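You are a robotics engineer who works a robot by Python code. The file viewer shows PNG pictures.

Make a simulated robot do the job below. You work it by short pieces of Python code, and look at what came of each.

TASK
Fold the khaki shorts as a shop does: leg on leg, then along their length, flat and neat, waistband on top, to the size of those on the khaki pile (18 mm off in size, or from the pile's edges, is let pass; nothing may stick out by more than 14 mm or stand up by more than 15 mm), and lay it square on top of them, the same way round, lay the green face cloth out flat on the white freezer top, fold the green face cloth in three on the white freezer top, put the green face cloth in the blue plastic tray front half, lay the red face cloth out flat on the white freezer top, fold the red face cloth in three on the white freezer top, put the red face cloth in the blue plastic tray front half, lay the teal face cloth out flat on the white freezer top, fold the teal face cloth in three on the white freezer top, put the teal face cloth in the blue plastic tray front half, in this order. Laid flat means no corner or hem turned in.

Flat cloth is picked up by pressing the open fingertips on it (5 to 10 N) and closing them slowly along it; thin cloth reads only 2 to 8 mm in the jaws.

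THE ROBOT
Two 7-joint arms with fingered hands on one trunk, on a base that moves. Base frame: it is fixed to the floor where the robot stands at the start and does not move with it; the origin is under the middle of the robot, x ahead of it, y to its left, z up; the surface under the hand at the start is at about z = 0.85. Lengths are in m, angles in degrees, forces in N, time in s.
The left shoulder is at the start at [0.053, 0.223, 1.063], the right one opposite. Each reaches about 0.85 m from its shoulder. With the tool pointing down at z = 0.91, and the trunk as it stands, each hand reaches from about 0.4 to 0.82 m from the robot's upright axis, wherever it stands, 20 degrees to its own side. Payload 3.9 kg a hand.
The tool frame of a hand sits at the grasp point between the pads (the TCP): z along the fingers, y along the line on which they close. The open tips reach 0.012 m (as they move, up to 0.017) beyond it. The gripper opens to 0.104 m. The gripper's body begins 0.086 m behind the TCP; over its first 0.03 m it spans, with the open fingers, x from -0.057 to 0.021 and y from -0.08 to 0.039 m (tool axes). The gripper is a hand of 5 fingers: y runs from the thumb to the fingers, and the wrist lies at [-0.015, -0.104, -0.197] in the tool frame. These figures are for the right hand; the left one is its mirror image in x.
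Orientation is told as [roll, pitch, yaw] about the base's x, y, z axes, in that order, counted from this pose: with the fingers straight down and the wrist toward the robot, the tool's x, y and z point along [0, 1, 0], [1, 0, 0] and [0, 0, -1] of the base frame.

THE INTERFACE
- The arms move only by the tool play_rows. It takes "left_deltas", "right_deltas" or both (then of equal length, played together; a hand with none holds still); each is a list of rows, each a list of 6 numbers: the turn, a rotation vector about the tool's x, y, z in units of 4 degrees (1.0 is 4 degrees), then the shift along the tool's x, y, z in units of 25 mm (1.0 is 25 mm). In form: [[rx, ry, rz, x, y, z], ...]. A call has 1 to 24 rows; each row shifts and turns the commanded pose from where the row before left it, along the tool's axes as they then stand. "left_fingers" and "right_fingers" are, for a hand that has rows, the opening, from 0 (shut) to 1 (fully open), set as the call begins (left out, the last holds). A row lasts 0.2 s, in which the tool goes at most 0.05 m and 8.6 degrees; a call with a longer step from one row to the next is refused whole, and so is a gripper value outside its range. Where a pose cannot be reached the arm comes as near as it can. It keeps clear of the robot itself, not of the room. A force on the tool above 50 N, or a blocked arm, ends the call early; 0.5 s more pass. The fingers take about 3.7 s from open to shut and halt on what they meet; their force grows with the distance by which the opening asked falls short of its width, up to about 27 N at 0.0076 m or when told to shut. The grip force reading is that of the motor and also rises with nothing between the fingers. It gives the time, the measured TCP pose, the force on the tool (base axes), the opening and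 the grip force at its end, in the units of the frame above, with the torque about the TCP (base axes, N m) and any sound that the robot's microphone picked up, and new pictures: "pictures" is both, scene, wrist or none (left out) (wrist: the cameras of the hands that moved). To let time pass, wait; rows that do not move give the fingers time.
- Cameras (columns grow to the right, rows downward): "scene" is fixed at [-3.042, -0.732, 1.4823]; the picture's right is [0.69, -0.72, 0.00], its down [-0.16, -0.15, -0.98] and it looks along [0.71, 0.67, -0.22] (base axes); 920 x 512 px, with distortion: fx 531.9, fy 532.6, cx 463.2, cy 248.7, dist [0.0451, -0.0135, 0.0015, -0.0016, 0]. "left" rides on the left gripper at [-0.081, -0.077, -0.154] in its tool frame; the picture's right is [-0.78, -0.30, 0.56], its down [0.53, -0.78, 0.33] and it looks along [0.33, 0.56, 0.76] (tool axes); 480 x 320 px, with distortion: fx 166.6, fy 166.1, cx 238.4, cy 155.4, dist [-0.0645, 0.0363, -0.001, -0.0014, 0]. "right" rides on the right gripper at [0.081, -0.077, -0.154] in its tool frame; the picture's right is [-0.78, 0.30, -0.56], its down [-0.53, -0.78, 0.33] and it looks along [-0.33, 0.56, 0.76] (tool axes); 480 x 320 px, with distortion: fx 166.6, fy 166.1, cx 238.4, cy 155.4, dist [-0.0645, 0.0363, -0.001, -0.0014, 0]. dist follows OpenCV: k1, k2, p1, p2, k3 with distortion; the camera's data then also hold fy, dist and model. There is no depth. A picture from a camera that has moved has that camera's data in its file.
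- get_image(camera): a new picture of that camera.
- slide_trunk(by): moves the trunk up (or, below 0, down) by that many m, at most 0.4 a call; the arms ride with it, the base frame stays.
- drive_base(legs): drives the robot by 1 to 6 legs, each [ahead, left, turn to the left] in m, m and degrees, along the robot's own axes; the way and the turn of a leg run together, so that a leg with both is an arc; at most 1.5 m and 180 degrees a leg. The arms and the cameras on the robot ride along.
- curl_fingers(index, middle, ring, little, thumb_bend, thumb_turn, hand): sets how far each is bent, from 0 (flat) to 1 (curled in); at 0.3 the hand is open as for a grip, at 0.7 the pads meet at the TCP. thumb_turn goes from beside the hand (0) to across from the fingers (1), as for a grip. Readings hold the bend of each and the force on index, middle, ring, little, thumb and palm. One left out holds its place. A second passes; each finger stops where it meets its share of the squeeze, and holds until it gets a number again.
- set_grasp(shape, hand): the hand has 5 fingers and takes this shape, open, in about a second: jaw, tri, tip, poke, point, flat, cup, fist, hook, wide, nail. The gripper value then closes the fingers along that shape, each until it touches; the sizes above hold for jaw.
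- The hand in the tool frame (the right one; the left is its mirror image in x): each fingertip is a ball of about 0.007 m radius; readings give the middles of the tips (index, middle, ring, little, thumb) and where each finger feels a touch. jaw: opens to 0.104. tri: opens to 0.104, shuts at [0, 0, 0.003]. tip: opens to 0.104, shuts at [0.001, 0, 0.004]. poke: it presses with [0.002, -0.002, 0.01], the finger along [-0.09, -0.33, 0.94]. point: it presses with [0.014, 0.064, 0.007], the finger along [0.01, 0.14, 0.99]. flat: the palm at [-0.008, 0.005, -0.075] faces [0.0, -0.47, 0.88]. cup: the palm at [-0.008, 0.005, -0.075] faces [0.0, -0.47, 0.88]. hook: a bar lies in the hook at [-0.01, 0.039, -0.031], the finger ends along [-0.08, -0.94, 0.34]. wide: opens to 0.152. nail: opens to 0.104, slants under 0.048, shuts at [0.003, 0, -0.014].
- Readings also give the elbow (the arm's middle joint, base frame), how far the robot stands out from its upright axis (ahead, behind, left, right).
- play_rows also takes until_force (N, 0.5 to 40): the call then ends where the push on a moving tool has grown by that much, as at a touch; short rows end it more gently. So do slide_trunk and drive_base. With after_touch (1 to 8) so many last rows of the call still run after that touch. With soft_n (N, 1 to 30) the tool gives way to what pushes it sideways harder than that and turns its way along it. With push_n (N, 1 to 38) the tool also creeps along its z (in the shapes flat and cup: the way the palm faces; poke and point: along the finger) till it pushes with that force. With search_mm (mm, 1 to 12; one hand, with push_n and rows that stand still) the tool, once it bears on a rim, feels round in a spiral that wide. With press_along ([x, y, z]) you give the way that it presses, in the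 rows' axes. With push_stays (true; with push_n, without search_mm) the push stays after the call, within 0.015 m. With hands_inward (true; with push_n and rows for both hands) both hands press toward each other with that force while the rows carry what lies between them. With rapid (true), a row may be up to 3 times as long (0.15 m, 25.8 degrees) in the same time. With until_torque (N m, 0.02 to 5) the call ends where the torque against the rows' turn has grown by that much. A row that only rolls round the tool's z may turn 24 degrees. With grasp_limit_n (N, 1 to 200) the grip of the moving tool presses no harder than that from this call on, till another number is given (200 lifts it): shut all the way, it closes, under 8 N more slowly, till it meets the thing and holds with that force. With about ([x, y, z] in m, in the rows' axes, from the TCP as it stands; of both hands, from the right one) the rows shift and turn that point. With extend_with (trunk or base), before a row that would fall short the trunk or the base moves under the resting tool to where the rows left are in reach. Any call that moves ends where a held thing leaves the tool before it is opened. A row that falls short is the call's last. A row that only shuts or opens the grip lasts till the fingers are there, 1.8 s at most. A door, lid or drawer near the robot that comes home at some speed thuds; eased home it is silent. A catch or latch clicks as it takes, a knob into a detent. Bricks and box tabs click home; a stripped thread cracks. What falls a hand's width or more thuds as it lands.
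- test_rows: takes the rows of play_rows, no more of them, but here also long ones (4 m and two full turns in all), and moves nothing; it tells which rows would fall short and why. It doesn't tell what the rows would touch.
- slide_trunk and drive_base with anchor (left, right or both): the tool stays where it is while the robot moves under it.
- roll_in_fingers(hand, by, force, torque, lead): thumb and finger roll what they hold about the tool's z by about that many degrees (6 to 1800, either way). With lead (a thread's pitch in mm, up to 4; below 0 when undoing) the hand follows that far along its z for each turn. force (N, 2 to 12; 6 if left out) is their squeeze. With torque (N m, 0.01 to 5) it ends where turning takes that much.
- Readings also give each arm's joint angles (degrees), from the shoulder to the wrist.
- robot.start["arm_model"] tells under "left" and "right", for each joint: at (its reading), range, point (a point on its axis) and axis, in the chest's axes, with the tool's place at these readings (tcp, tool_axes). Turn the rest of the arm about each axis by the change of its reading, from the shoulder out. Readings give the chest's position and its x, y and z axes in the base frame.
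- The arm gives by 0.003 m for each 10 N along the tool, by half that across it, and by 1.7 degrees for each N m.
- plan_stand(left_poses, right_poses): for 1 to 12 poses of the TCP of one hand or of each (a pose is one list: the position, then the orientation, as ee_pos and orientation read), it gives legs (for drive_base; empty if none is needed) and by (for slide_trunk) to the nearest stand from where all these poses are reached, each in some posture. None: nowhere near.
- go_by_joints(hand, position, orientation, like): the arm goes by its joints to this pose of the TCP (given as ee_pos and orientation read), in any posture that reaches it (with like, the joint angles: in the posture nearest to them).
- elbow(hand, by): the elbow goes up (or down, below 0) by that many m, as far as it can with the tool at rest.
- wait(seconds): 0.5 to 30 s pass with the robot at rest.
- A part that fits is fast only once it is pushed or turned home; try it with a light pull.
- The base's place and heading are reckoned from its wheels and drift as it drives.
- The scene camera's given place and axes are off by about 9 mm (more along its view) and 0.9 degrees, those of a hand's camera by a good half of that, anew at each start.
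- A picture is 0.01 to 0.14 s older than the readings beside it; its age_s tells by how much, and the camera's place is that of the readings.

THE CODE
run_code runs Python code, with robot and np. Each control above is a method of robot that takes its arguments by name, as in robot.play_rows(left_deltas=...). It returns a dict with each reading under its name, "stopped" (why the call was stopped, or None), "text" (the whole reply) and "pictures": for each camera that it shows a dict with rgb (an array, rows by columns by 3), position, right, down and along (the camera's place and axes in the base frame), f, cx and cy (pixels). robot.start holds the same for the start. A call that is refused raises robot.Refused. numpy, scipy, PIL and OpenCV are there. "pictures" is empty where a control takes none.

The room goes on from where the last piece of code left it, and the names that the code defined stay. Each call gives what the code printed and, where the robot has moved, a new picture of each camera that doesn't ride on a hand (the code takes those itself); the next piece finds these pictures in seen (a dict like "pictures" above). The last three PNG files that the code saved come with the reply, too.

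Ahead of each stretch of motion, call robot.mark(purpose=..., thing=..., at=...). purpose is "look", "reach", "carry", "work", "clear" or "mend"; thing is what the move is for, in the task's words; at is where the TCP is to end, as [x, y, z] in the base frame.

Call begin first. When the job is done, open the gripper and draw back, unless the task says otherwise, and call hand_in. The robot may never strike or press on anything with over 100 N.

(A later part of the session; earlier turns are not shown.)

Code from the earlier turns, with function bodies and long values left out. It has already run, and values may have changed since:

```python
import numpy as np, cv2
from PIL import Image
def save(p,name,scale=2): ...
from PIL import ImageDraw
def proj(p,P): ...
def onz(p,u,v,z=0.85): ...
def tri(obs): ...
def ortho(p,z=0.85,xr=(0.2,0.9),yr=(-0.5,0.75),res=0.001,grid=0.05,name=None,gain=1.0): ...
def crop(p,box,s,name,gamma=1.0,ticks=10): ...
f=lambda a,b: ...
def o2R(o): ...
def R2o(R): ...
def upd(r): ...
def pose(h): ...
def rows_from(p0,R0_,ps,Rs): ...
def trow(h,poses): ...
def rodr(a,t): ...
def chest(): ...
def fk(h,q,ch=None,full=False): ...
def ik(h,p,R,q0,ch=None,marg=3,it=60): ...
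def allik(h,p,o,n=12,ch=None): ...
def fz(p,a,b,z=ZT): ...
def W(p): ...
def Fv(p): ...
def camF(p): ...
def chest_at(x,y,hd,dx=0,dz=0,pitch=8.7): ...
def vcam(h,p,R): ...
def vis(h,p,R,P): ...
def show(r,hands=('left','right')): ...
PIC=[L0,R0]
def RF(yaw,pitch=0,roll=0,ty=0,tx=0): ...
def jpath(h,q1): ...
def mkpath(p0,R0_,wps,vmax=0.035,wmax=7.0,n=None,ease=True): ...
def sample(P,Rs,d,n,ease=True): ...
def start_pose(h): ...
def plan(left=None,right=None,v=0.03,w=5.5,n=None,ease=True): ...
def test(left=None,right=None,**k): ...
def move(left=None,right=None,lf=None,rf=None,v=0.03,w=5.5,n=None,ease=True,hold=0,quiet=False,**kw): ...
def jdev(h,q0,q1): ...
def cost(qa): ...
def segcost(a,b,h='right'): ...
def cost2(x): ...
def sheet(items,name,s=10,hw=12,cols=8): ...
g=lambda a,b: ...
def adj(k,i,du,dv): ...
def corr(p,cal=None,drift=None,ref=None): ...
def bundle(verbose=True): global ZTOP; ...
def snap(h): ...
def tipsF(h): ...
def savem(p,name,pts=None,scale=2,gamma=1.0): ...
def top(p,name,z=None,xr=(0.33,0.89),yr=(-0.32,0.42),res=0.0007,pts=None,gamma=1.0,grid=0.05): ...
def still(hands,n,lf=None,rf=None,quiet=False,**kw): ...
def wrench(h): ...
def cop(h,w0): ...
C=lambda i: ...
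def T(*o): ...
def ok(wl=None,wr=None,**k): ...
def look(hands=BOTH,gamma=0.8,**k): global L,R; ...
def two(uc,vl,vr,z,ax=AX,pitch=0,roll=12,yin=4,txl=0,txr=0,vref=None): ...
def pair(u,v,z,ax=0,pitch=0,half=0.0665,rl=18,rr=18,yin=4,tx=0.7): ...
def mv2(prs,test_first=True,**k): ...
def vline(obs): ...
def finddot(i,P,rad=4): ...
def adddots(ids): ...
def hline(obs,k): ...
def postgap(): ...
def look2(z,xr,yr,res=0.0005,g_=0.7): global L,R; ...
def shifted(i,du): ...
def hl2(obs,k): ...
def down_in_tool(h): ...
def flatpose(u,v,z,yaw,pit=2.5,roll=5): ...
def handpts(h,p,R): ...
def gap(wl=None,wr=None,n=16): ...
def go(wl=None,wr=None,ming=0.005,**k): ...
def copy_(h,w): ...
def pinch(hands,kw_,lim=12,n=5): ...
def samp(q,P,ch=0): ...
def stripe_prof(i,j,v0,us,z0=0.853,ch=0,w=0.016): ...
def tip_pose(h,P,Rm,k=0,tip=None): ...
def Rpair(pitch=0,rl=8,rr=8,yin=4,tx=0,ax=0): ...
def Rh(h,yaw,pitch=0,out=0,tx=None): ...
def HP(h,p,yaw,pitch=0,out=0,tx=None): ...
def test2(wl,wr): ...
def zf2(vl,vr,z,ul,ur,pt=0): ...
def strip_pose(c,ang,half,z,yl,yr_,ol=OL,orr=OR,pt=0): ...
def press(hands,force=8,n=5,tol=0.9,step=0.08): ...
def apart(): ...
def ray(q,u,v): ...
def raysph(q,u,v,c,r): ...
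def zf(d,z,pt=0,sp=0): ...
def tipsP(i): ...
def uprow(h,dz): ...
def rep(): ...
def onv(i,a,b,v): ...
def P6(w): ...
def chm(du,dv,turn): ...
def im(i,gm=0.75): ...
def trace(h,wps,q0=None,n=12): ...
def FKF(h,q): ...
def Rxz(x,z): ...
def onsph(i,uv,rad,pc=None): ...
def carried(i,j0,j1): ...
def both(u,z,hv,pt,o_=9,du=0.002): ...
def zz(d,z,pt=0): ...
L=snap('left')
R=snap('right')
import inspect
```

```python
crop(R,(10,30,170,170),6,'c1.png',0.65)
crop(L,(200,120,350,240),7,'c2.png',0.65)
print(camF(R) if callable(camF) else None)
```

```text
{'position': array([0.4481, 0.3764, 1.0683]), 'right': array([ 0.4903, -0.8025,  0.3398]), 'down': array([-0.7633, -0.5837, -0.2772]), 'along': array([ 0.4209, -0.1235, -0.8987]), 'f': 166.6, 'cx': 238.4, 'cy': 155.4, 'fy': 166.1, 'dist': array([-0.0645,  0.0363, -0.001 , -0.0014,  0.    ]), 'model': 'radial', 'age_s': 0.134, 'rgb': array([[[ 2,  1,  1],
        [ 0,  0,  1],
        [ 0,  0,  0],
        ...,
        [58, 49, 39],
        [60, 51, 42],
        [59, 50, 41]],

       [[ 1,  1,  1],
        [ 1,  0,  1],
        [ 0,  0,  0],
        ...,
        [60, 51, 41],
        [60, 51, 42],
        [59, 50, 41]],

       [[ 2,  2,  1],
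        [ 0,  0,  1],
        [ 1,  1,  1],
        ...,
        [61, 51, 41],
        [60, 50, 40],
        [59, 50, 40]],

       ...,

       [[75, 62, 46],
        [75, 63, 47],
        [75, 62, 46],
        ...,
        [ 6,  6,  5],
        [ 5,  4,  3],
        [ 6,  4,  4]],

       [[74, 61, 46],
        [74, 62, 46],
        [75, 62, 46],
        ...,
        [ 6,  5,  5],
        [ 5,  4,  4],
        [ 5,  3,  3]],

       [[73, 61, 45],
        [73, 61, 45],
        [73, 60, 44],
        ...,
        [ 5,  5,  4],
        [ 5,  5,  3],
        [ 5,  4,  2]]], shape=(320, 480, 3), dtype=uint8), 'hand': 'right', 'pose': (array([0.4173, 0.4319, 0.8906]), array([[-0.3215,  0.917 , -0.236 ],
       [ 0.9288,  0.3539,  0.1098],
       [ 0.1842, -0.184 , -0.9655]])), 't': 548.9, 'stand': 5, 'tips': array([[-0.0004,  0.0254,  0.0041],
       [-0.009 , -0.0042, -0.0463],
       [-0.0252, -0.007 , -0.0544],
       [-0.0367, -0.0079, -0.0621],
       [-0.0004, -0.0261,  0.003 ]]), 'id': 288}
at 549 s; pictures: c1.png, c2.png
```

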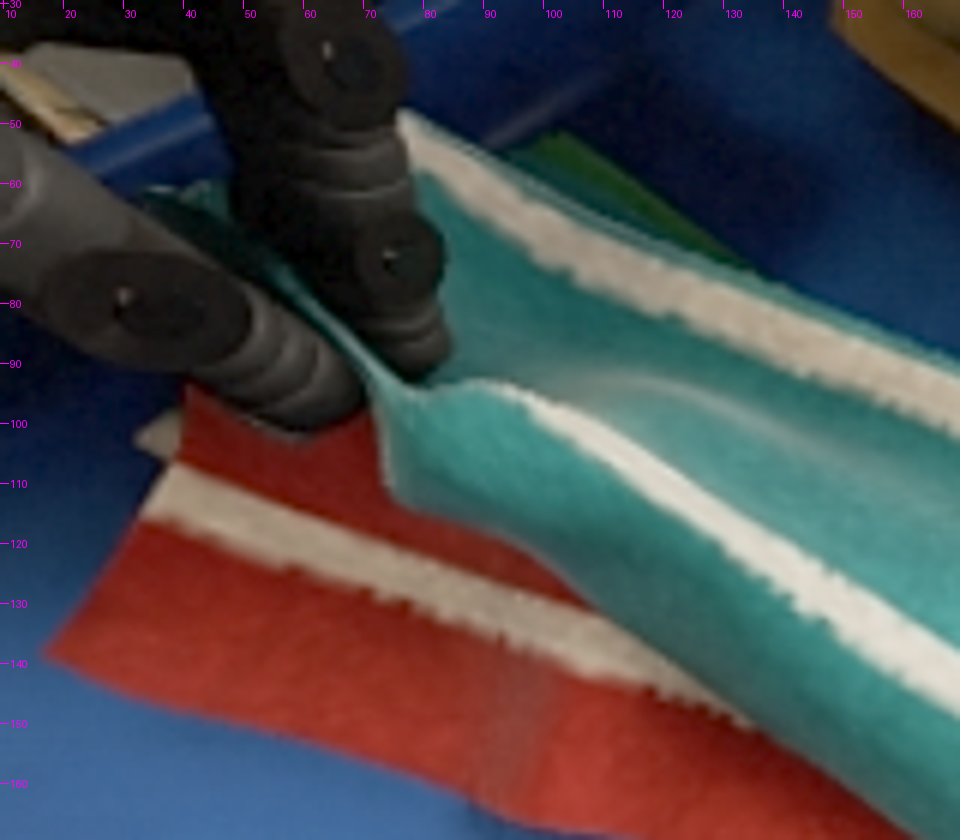

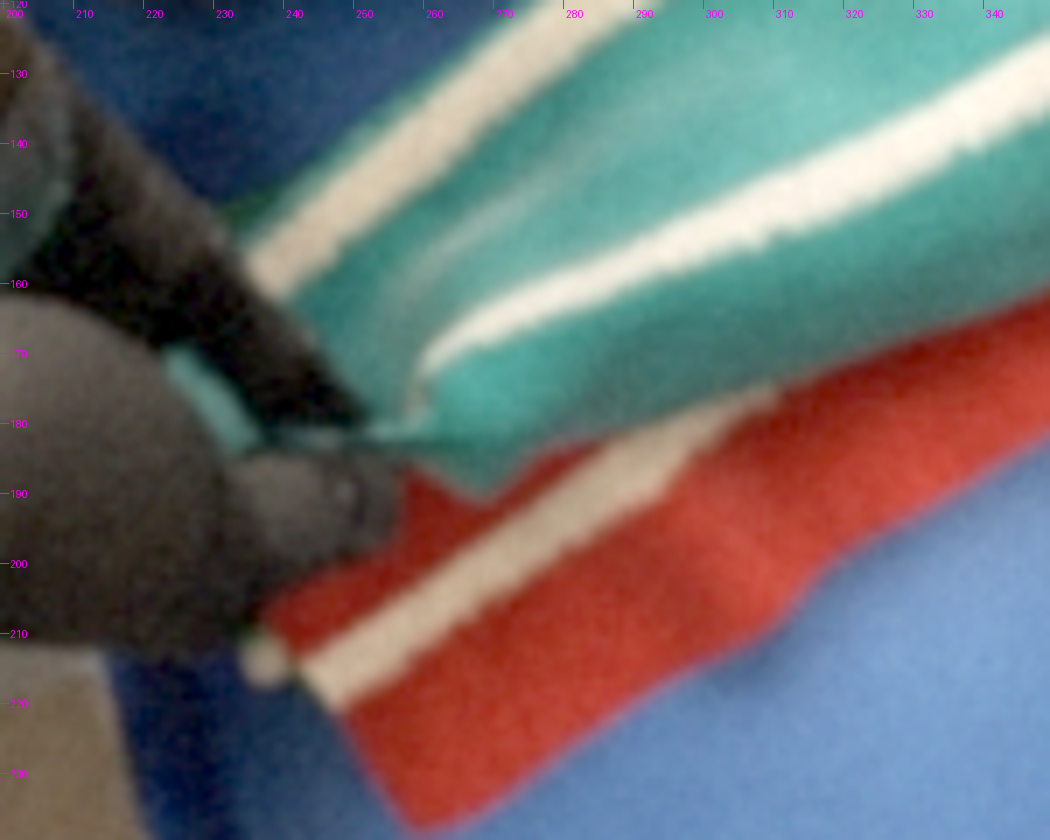

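```python
for p_,yaw_,pit_,out_ in [((0.46,0.37,0.90),45,25,10),((0.46,0.37,0.90),35,20,10),((0.47,0.38,0.90),40,30,10),((0.47,0.38,0.90),30,15,10)]:
    w_=HP('right',p_,yaw_,pit_,out_)
    cam=Fv(w_[0]+w_[1]@np.array([0.081,-0.077,-0.154]))
    print(p_,yaw_,pit_,'cam',np.round(cam,3),'gap',gap(None,[w_]),'ok',ok(None,[w_]))
```

```text
(0.46, 0.37, 0.9) 45 25 cam [0.324 0.309 1.019] gap 0.02 ok True
(0.46, 0.37, 0.9) 35 20 cam [0.325 0.34  1.03 ] gap 0.019 ok True
(0.47, 0.38, 0.9) 40 30 cam [0.322 0.325 1.006] gap 0.02 ok True
(0.47, 0.38, 0.9) 30 15 cam [0.343 0.368 1.041] gap 0.018 ok True
at 549 s; pictures: scene
```

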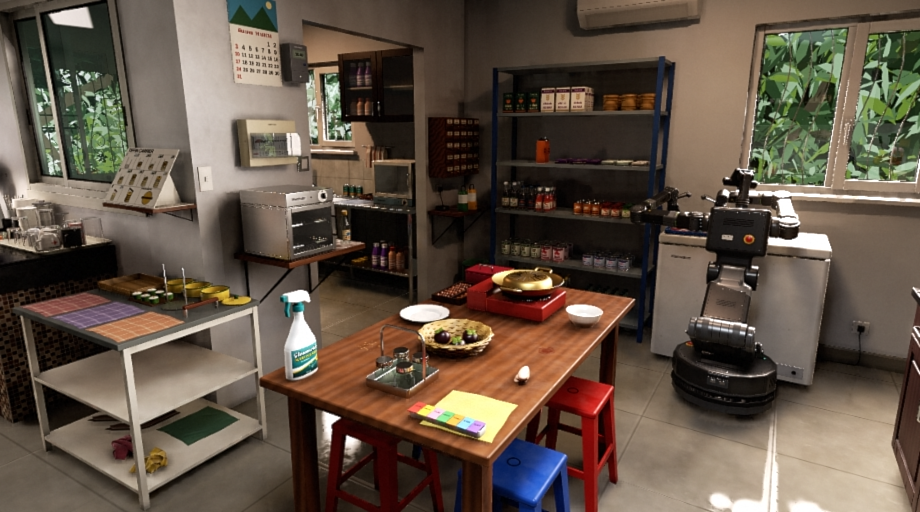

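```python
def vproj(w_,pts):
    Rt=w_[1];pos=w_[0]+Rt@np.array([0.081,-0.077,-0.154])
    ri=Rt@np.array([-0.78,0.30,-0.56]);dn_=Rt@np.array([-0.53,-0.78,0.33]);al=Rt@np.array([-0.33,0.56,0.76])
    o=[]
    for p in pts:
        d=W(p)-pos;o.append((round(238+166*d@ri/(d@al)),round(155+166*d@dn_/(d@al))))
    return o
for p_,yaw_,pit_,out_ in [((0.46,0.37,0.90),45,25,10),((0.46,0.37,0.90),35,20,10),((0.47,0.38,0.90),40,30,10),((0.46,0.39,0.895),35,28,5),((0.45,0.39,0.895),30,22,5)]:
    w_=HP('right',p_,yaw_,pit_,out_)
    cam=Fv(w_[0]+w_[1]@np.array([0.081,-0.077,-0.154]))
    print(p_,yaw_,pit_,'cam',np.round(cam,3),'gap',gap(None,[w_]),vproj(w_,[(0.49,0.55,0.88),(0.49,0.45,0.88)]))
    trace('right',[w_])
```

```text
(0.46, 0.37, 0.9) 45 25 cam [0.324 0.309 1.019] gap 0.02 [(190, 110), (217, 148)]
right maxerr 0.0002 min elbow z 1.075 end elbow [ 0.435 -0.081  1.075] q [ 121.    3.  -95.  111. -138.   52.  -90.]
(0.46, 0.37, 0.9) 35 20 cam [0.325 0.34  1.03 ] gap 0.019 [(175, 101), (210, 143)]
right maxerr 0.0003 min elbow z 1.095 end elbow [ 0.425 -0.053  1.099] q [ 126.   -2.  -95.  108. -131.   61.  -84.]
(0.47, 0.38, 0.9) 40 30 cam [0.322 0.325 1.006] gap 0.02 [(177, 117), (209, 156)]
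right maxerr 0.0003 min elbow z 1.079 end elbow [ 0.433 -0.064  1.079] q [ 122.    0.  -98.  111. -148.   57.  -79.]
(0.46, 0.39, 0.895) 35 28 cam [0.304 0.363 1.001] gap 0.018 [(176, 109), (215, 153)]
right maxerr 0.0003 min elbow z 1.096 end elbow [ 0.415 -0.017  1.11 ] q [ 128.   -8. -100.  108. -141.   66.  -75.]
(0.45, 0.39, 0.895) 30 22 cam [0.303 0.383 1.015] gap 0.017 [(176, 101), (218, 148)]
right maxerr 0.0003 min elbow z 1.096 end elbow [ 0.406 -0.001  1.122] q [ 131.  -11.  -97.  105. -131.   70.  -76.]
at 549 s; pictures: none, as the robot has not moved
```

```python
robot.mark(purpose='look',thing='teal face cloth',at=W((0.45,0.39,0.897)).tolist())
r=go(None,[HP('right',(0.48,0.355,0.908),19,5,8),HP('right',(0.45,0.39,0.897),30,26,5)],hold=1)
R=snap('right');print(R['id']);savem(R,'R.png',None,2,0.7)
crop(R,(140,70,280,190),7,'c1.png',0.6)
```

```text
t 551.1 stopped None
right F [0.4495 0.3899 0.8975] oF [  5.  -25.8  30. ] force [0.3, 0.0, 0.0] open 0.0368 grip 0.1 ff [0.0, 0.0, 0.0, 0.1, 0.0, 0.0] q [122.2, -9.9, -93.3, 107.8, -140.1, 77.4, -78.8] elb [0.413, 0.084, 1.082]
   right joints allow a turn about the tool's z of : [30.0, -60.0]
289
at 551 s; pictures: scene, R.png, c1.png
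```

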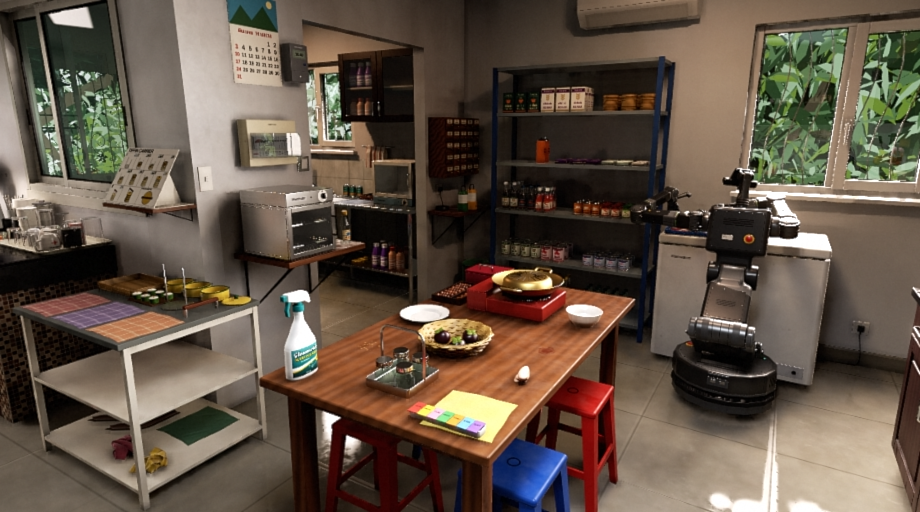

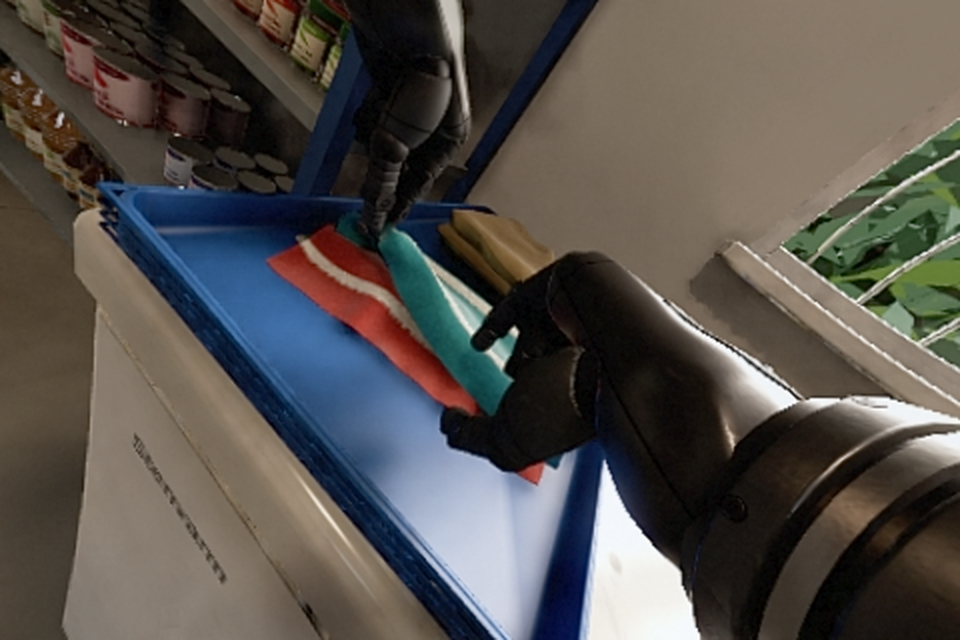

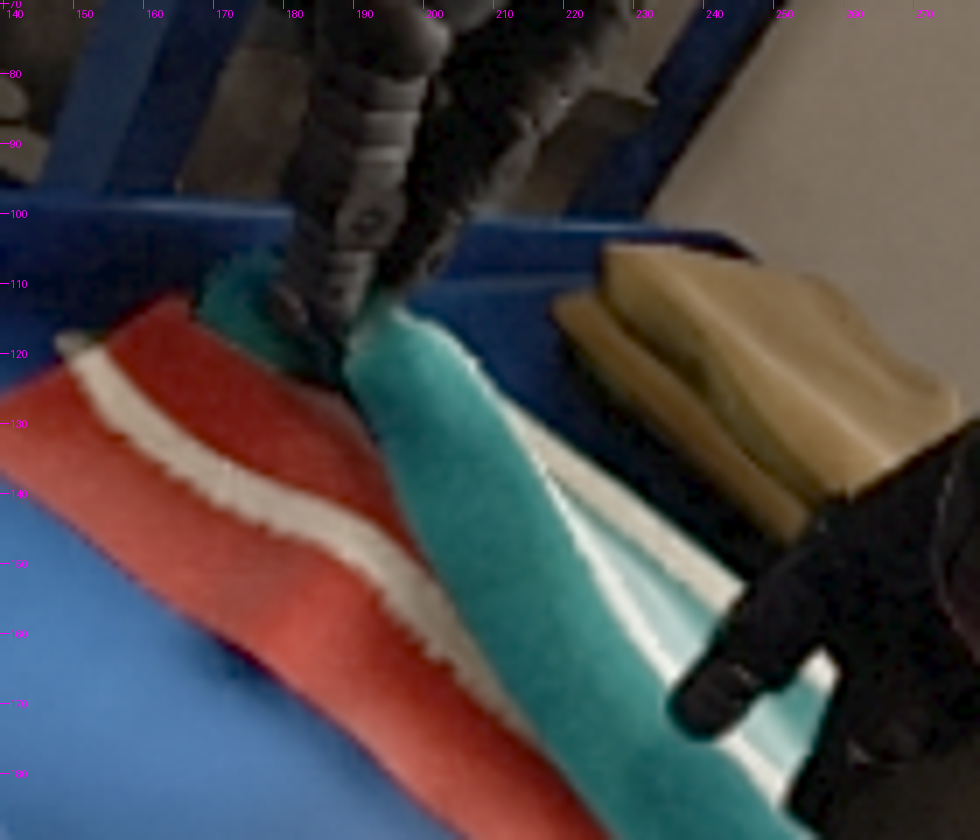

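```python
c=C(289)
for uv in [(166,112),(167,116),(176,122),(186,128),(189,123),(195,142),(202,156),(172,106),(178,105),(148,118)]:
    print(uv,[np.round(onz(c,*uv,z),3).tolist() for z in (0.862,0.87,0.88,0.89,0.90)])
crop(R,(155,92,215,152),15,'c1.png',0.5,5)
```

```text
(166, 112) [[0.497, 0.566, 0.862], [0.487, 0.556, 0.87], [0.474, 0.544, 0.88], [0.46, 0.532, 0.89], [0.447, 0.519, 0.9]]
(167, 116) [[0.492, 0.556, 0.862], [0.482, 0.547, 0.87], [0.469, 0.535, 0.88], [0.456, 0.523, 0.89], [0.443, 0.511, 0.9]]
(176, 122) [[0.499, 0.54, 0.862], [0.489, 0.532, 0.87], [0.475, 0.521, 0.88], [0.462, 0.51, 0.89], [0.449, 0.5, 0.9]]
(186, 128) [[0.509, 0.524, 0.862], [0.498, 0.517, 0.87], [0.484, 0.507, 0.88], [0.47, 0.497, 0.89], [0.456, 0.488, 0.9]]
(189, 123) [[0.526, 0.536, 0.862], [0.514, 0.527, 0.87], [0.499, 0.517, 0.88], [0.484, 0.507, 0.89], [0.469, 0.496, 0.9]]
(195, 142) [[0.501, 0.491, 0.862], [0.49, 0.485, 0.87], [0.477, 0.478, 0.88], [0.463, 0.47, 0.89], [0.45, 0.463, 0.9]]
(202, 156) [[0.49, 0.462, 0.862], [0.48, 0.458, 0.87], [0.467, 0.452, 0.88], [0.455, 0.447, 0.89], [0.442, 0.441, 0.9]]
(172, 106) [[0.523, 0.584, 0.862], [0.511, 0.573, 0.87], [0.496, 0.559, 0.88], [0.482, 0.546, 0.89], [0.467, 0.532, 0.9]]
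(178, 105) [[0.541, 0.588, 0.862], [0.528, 0.577, 0.87], [0.512, 0.563, 0.88], [0.496, 0.549, 0.89], [0.48, 0.535, 0.9]]
(148, 118) [[0.455, 0.552, 0.862], [0.447, 0.543, 0.87], [0.437, 0.532, 0.88], [0.426, 0.52, 0.89], [0.416, 0.509, 0.9]]
at 551 s; pictures: c1.png
```

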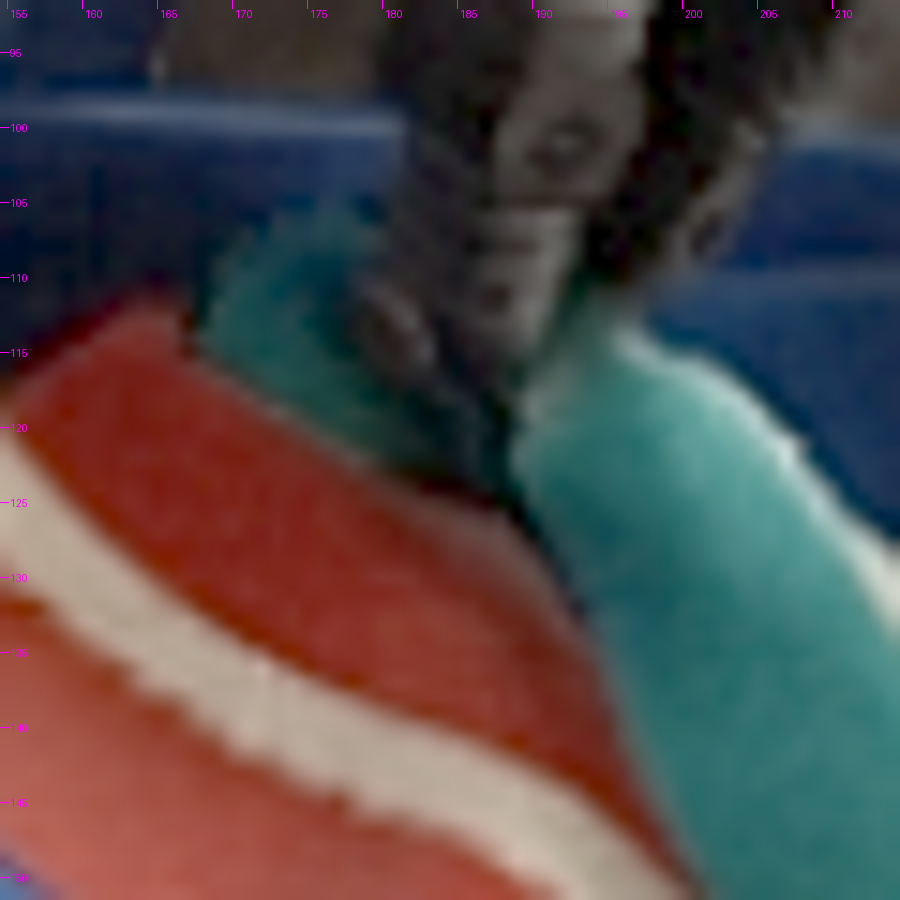

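```python
robot.mark(purpose='mend',thing='teal face cloth',at=W((0.49,0.519,0.923)).tolist())
r=go([HP('left',(0.490,0.519,0.923),5,-8,10)],None,n=5,hold=1)
R=snap('right');L=snap('left');print(R['id'],L['id'])
crop(R,(140,70,280,190),7,'c1.png',0.55)
savem(L,'L.png',None,2,0.7)
```

```text
t 552.5 stopped None
left F [0.4898 0.5191 0.9223] oF [-9.9  8.6  5. ] force [0.1, -0.1, 0.0] open 0.0 grip 10.2 ff [0.0, 0.0, 0.1, 0.0, 0.0, 0.0] q [110.1, 83.8, -68.0, 113.3, 91.6, -86.5, 39.0] elb [0.016, 0.706, 1.0]
   left joints allow a turn about the tool's z of : [120.0, -130.0]
290 291
at 553 s; pictures: scene, c1.png, L.png
```

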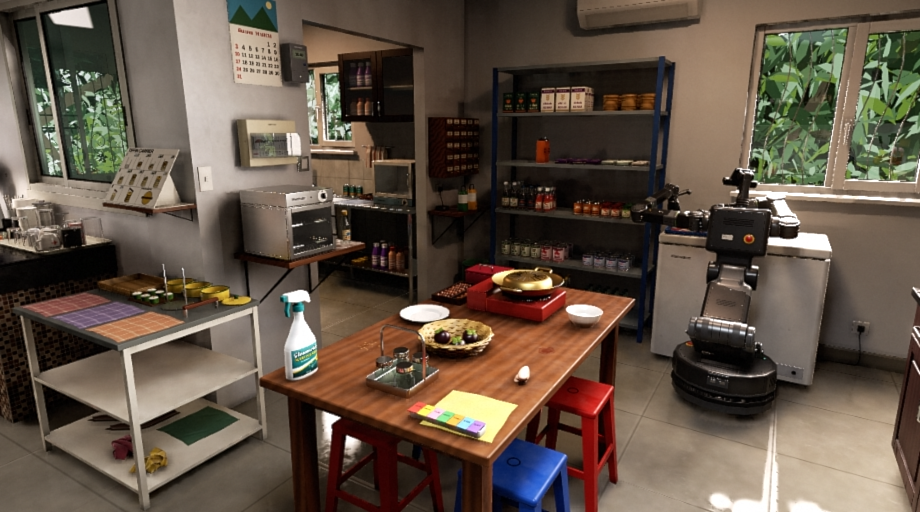

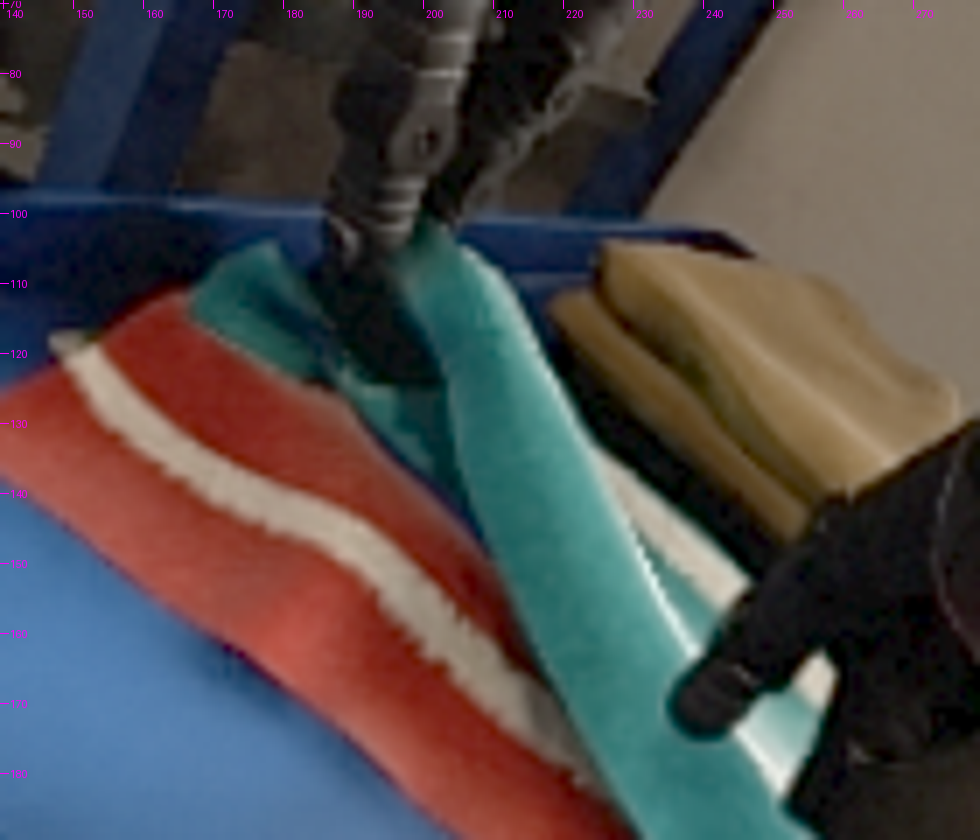

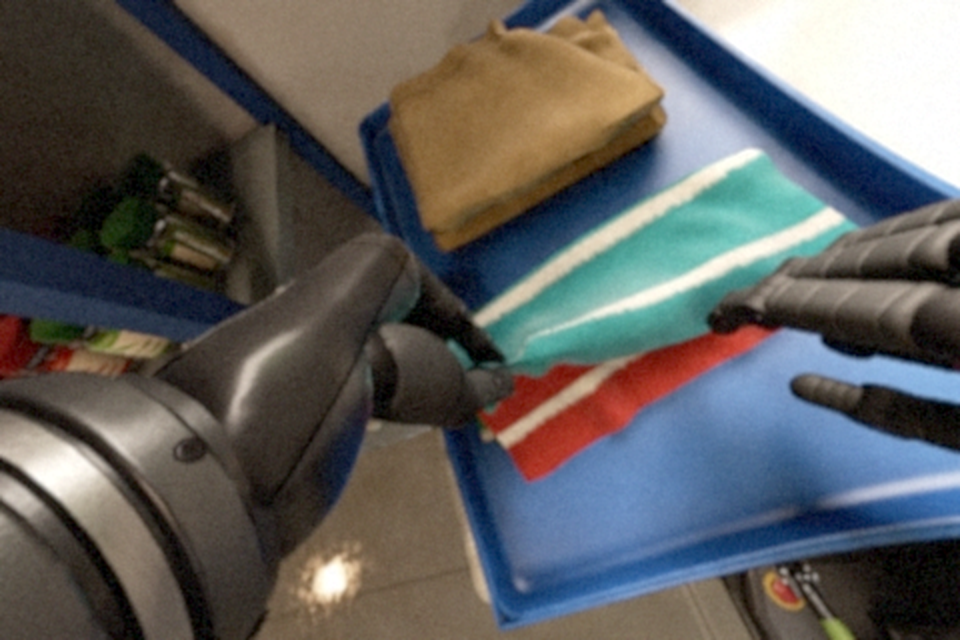

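```python
crop(R,(158,92,222,156),14,'c1.png',0.45,5)
c=C(290)
for uv in [(166,113),(177,104),(175,113),(183,120),(184,124),(189,126),(195,133),(203,142),(209,149),(192,124),(202,125),(189,121)]:
    print(uv,[np.round(onz(c,*uv,z),3).tolist() for z in (0.862,0.87,0.88,0.89)])
crop(L,(200,120,350,240),7,'c2.png',0.6)
```

```text
(166, 113) [[0.496, 0.563, 0.862], [0.485, 0.553, 0.87], [0.472, 0.541, 0.88], [0.459, 0.529, 0.89]]
(177, 104) [[0.541, 0.59, 0.862], [0.528, 0.579, 0.87], [0.512, 0.565, 0.88], [0.496, 0.551, 0.89]]
(175, 113) [[0.515, 0.563, 0.862], [0.504, 0.553, 0.87], [0.489, 0.541, 0.88], [0.475, 0.529, 0.89]]
(183, 120) [[0.518, 0.544, 0.862], [0.507, 0.535, 0.87], [0.492, 0.524, 0.88], [0.478, 0.513, 0.89]]
(184, 124) [[0.512, 0.534, 0.862], [0.501, 0.525, 0.87], [0.487, 0.515, 0.88], [0.473, 0.505, 0.89]]
(189, 126) [[0.519, 0.528, 0.862], [0.508, 0.52, 0.87], [0.493, 0.51, 0.88], [0.479, 0.5, 0.89]]
(195, 133) [[0.518, 0.51, 0.862], [0.507, 0.503, 0.87], [0.492, 0.494, 0.88], [0.478, 0.485, 0.89]]
(203, 142) [[0.518, 0.487, 0.862], [0.506, 0.481, 0.87], [0.492, 0.474, 0.88], [0.477, 0.467, 0.89]]
(209, 149) [[0.517, 0.47, 0.862], [0.505, 0.465, 0.87], [0.491, 0.459, 0.88], [0.476, 0.453, 0.89]]
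(192, 124) [[0.531, 0.532, 0.862], [0.519, 0.524, 0.87], [0.503, 0.514, 0.88], [0.488, 0.504, 0.89]]
(202, 125) [[0.554, 0.527, 0.862], [0.541, 0.519, 0.87], [0.524, 0.509, 0.88], [0.507, 0.5, 0.89]]
(189, 121) [[0.53, 0.54, 0.862], [0.518, 0.532, 0.87], [0.503, 0.521, 0.88], [0.488, 0.51, 0.89]]
at 553 s; pictures: c1.png, c2.png
```

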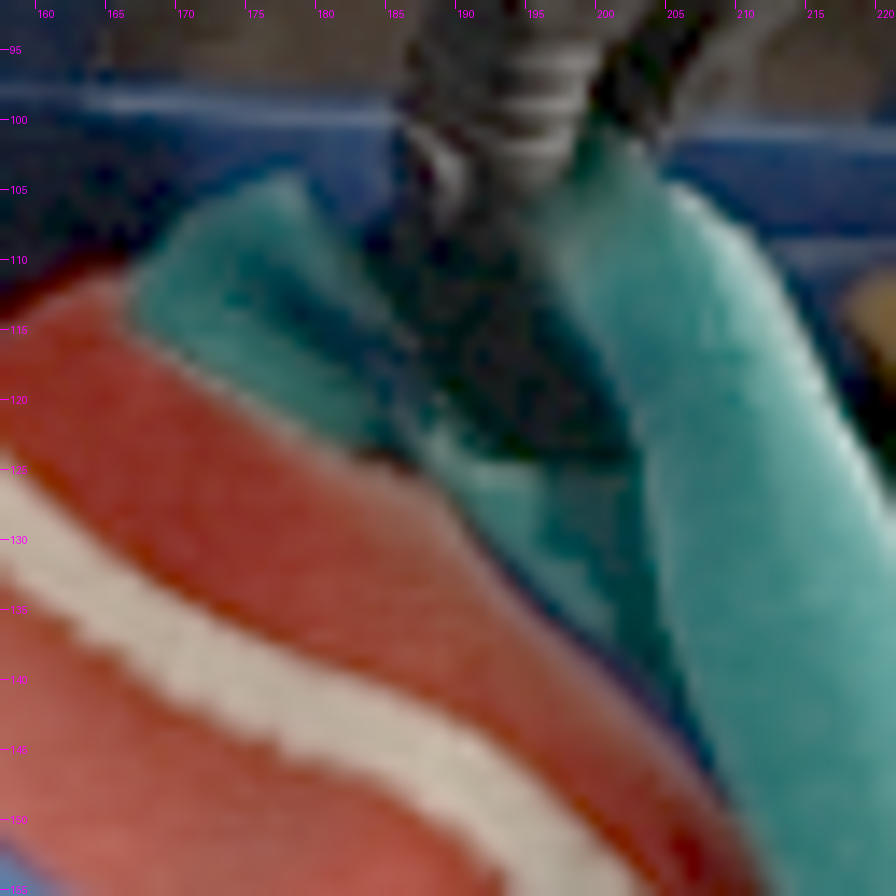

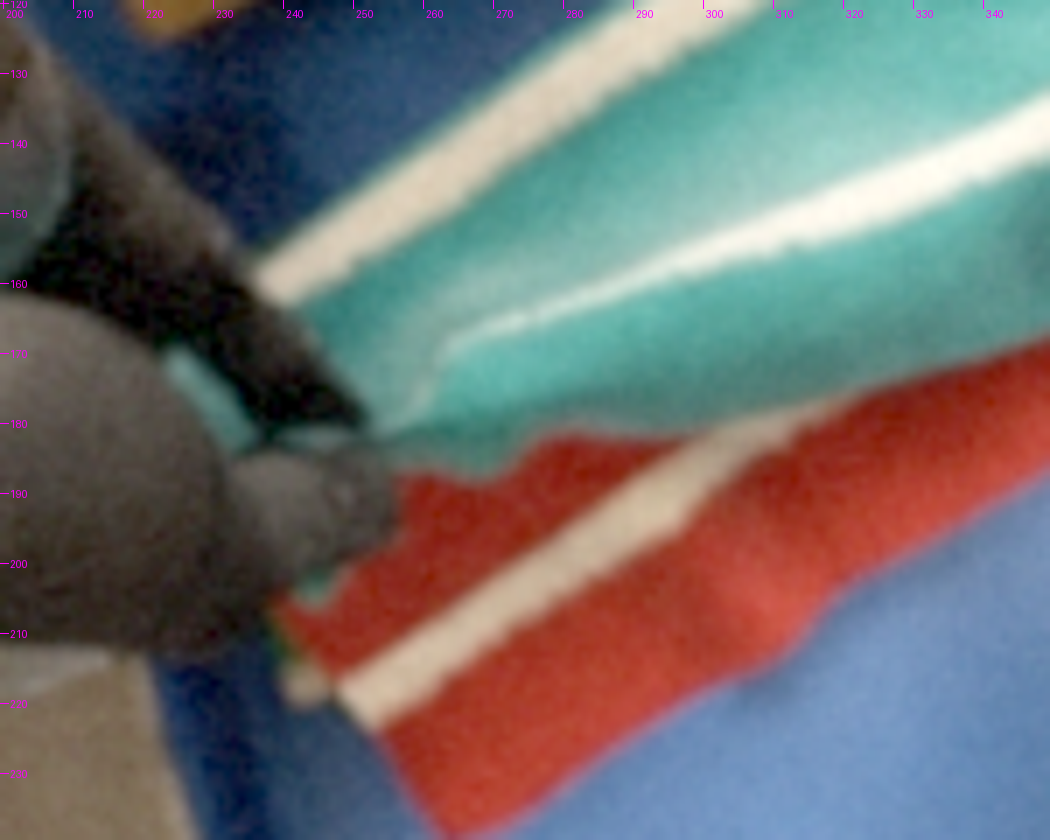

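```python
T((290,166,113),(291,245,206))
robot.mark(purpose='mend',thing='teal face cloth',at=W((0.53,0.519,0.93)).tolist())
w_=[HP('left',(0.510,0.519,0.929),5,-3,10),HP('left',(0.532,0.519,0.931),5,5,10)]
trace('left',w_)
r=go(w_,None,n=7,hold=1)
R=snap('right');L=snap('left');print(R['id'],L['id'])
crop(R,(150,75,260,175),9,'c1.png',0.5)
crop(L,(200,130,350,260),7,'c2.png',0.55)
```

```text
[0.4716 0.54   0.8806] [(0.3, 0.2), (-0.2, 0.3)]
left maxerr 0.0001 min elbow z 0.997 end elbow [0.161 0.688 0.997] q [108.  85. -69. 115.  84. -73.  39.]
t 554.2 stopped None
left F [0.5317 0.5188 0.9319] oF [-10.3  -5.    4.8] force [0.2, -0.5, 0.3] open 0.0 grip 10.3 ff [0.0, 0.0, 0.0, 0.0, 0.0, 0.1] q [107.5, 85.3, -67.7, 115.4, 83.7, -72.8, 39.3] elb [0.008, 0.706, 0.997]
   left joints allow a turn about the tool's z of : [180.0, -150.0]
292 293
at 554 s; pictures: scene, c1.png, c2.png
```

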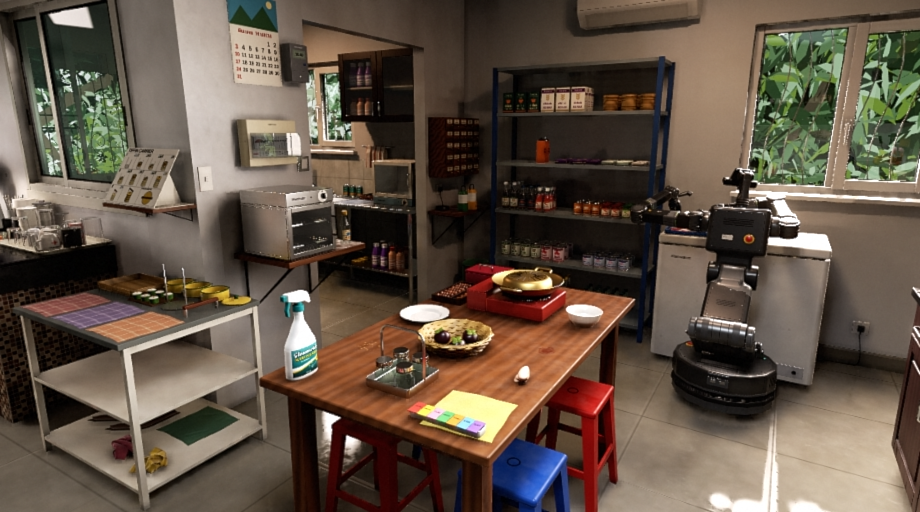

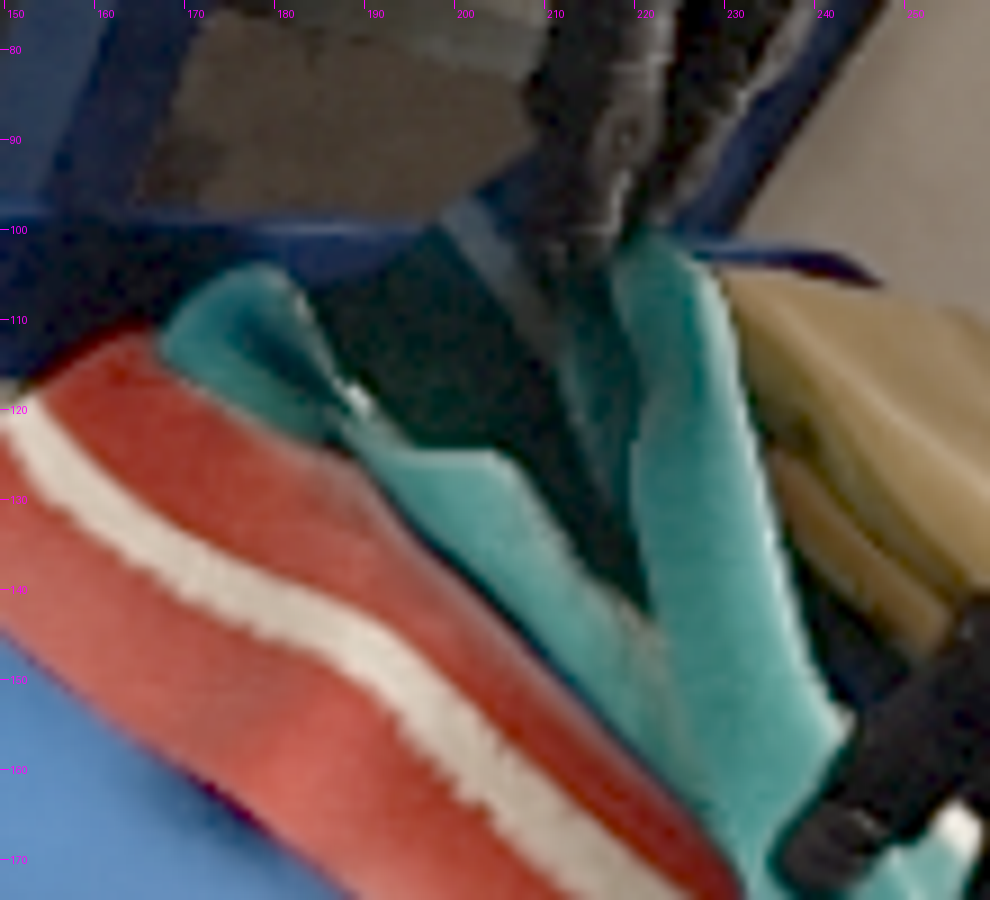

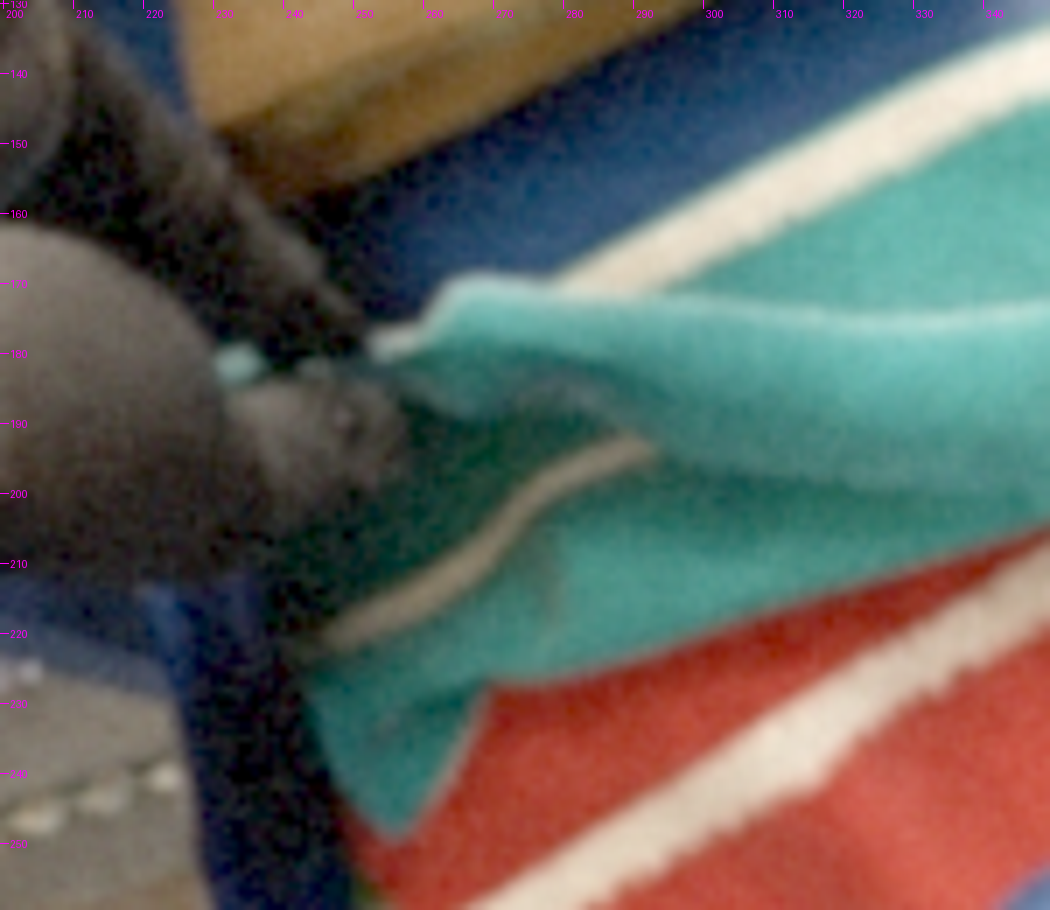

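```python
Image.fromarray(np.hstack([top(p,None,xr=(0.42,0.62),yr=(0.38,0.60),res=0.0004,z=0.877) for p in (L,R)])).save('T.png')
savem(L,'L.png',None,2,0.65)
cL=C(293);cR=C(292)
print('corner');T((292,167,113),(293,255,249))
print('notch');T((292,186,122),(293,269,228))
print('peak');T((292,179,104),(293,243,226))
print('crest');T((292,204,125),(293,277,205))
print('stripe');T((292,189,119),(293,260,216))
for uv in [(269,228),(285,225),(310,216),(345,205),(245,222),(268,210),(280,197),(292,193)]:
    print(uv,[np.round(onz(cL,*uv,z),3).tolist() for z in (0.87,0.88,0.89)])
```

```text
corner
[0.4732 0.5412 0.8803] [(-0.2, -0.2), (0.2, -0.2)]
notch
[0.4905 0.5173 0.8826] [(-0.4, -0.2), (0.3, -0.4)]
peak
[0.4986 0.5479 0.8913] [(0.9, 0.7), (-0.9, 1.1)]
crest
[0.5103 0.4987 0.8908] [(-0.0, -0.0), (0.0, -0.0)]
stripe
[0.5077 0.5261 0.8796] [(0.2, 0.2), (-0.2, 0.3)]
(269, 228) [[0.493, 0.521, 0.87], [0.491, 0.518, 0.88], [0.489, 0.516, 0.89]]
(285, 225) [[0.491, 0.501, 0.87], [0.489, 0.499, 0.88], [0.486, 0.497, 0.89]]
(310, 216) [[0.492, 0.469, 0.87], [0.489, 0.469, 0.88], [0.487, 0.469, 0.89]]
(345, 205) [[0.491, 0.429, 0.87], [0.489, 0.431, 0.88], [0.487, 0.432, 0.89]]
(245, 222) [[0.51, 0.551, 0.87], [0.507, 0.547, 0.88], [0.504, 0.543, 0.89]]
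(268, 210) [[0.515, 0.516, 0.87], [0.512, 0.513, 0.88], [0.508, 0.511, 0.89]]
(280, 197) [[0.526, 0.495, 0.87], [0.522, 0.494, 0.88], [0.519, 0.492, 0.89]]
(292, 193) [[0.525, 0.478, 0.87], [0.522, 0.478, 0.88], [0.518, 0.477, 0.89]]
at 554 s; pictures: T.png, L.png
```

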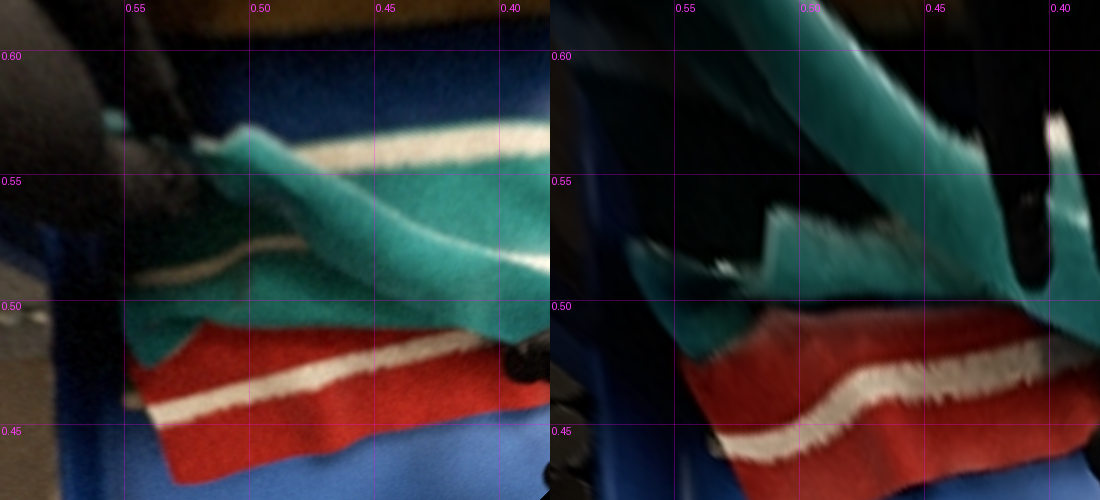

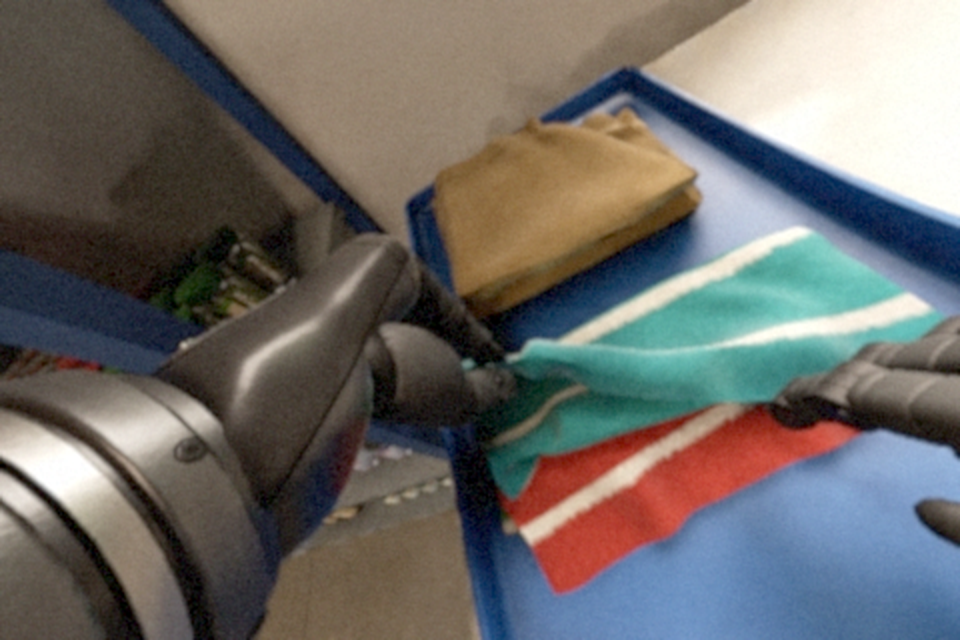

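```python
ids=[i for i in range(236,282)]
ims_=[]
for i in ids:
    p=PIC[i]
    a=Image.fromarray(np.asarray(p['rgb'])).resize((240,160));ImageDraw.Draw(a).text((3,3),f"{i} {p['hand'][0]} t{p['t']}",fill=(255,255,0));ims_.append(np.asarray(a))
while len(ims_)%6: ims_.append(np.zeros_like(ims_[0]))
Image.fromarray(np.vstack([np.hstack(ims_[k:k+6]) for k in range(0,len(ims_),6)])).save('sheet.png')
```

```text
at 554 s; pictures: sheet.png
```

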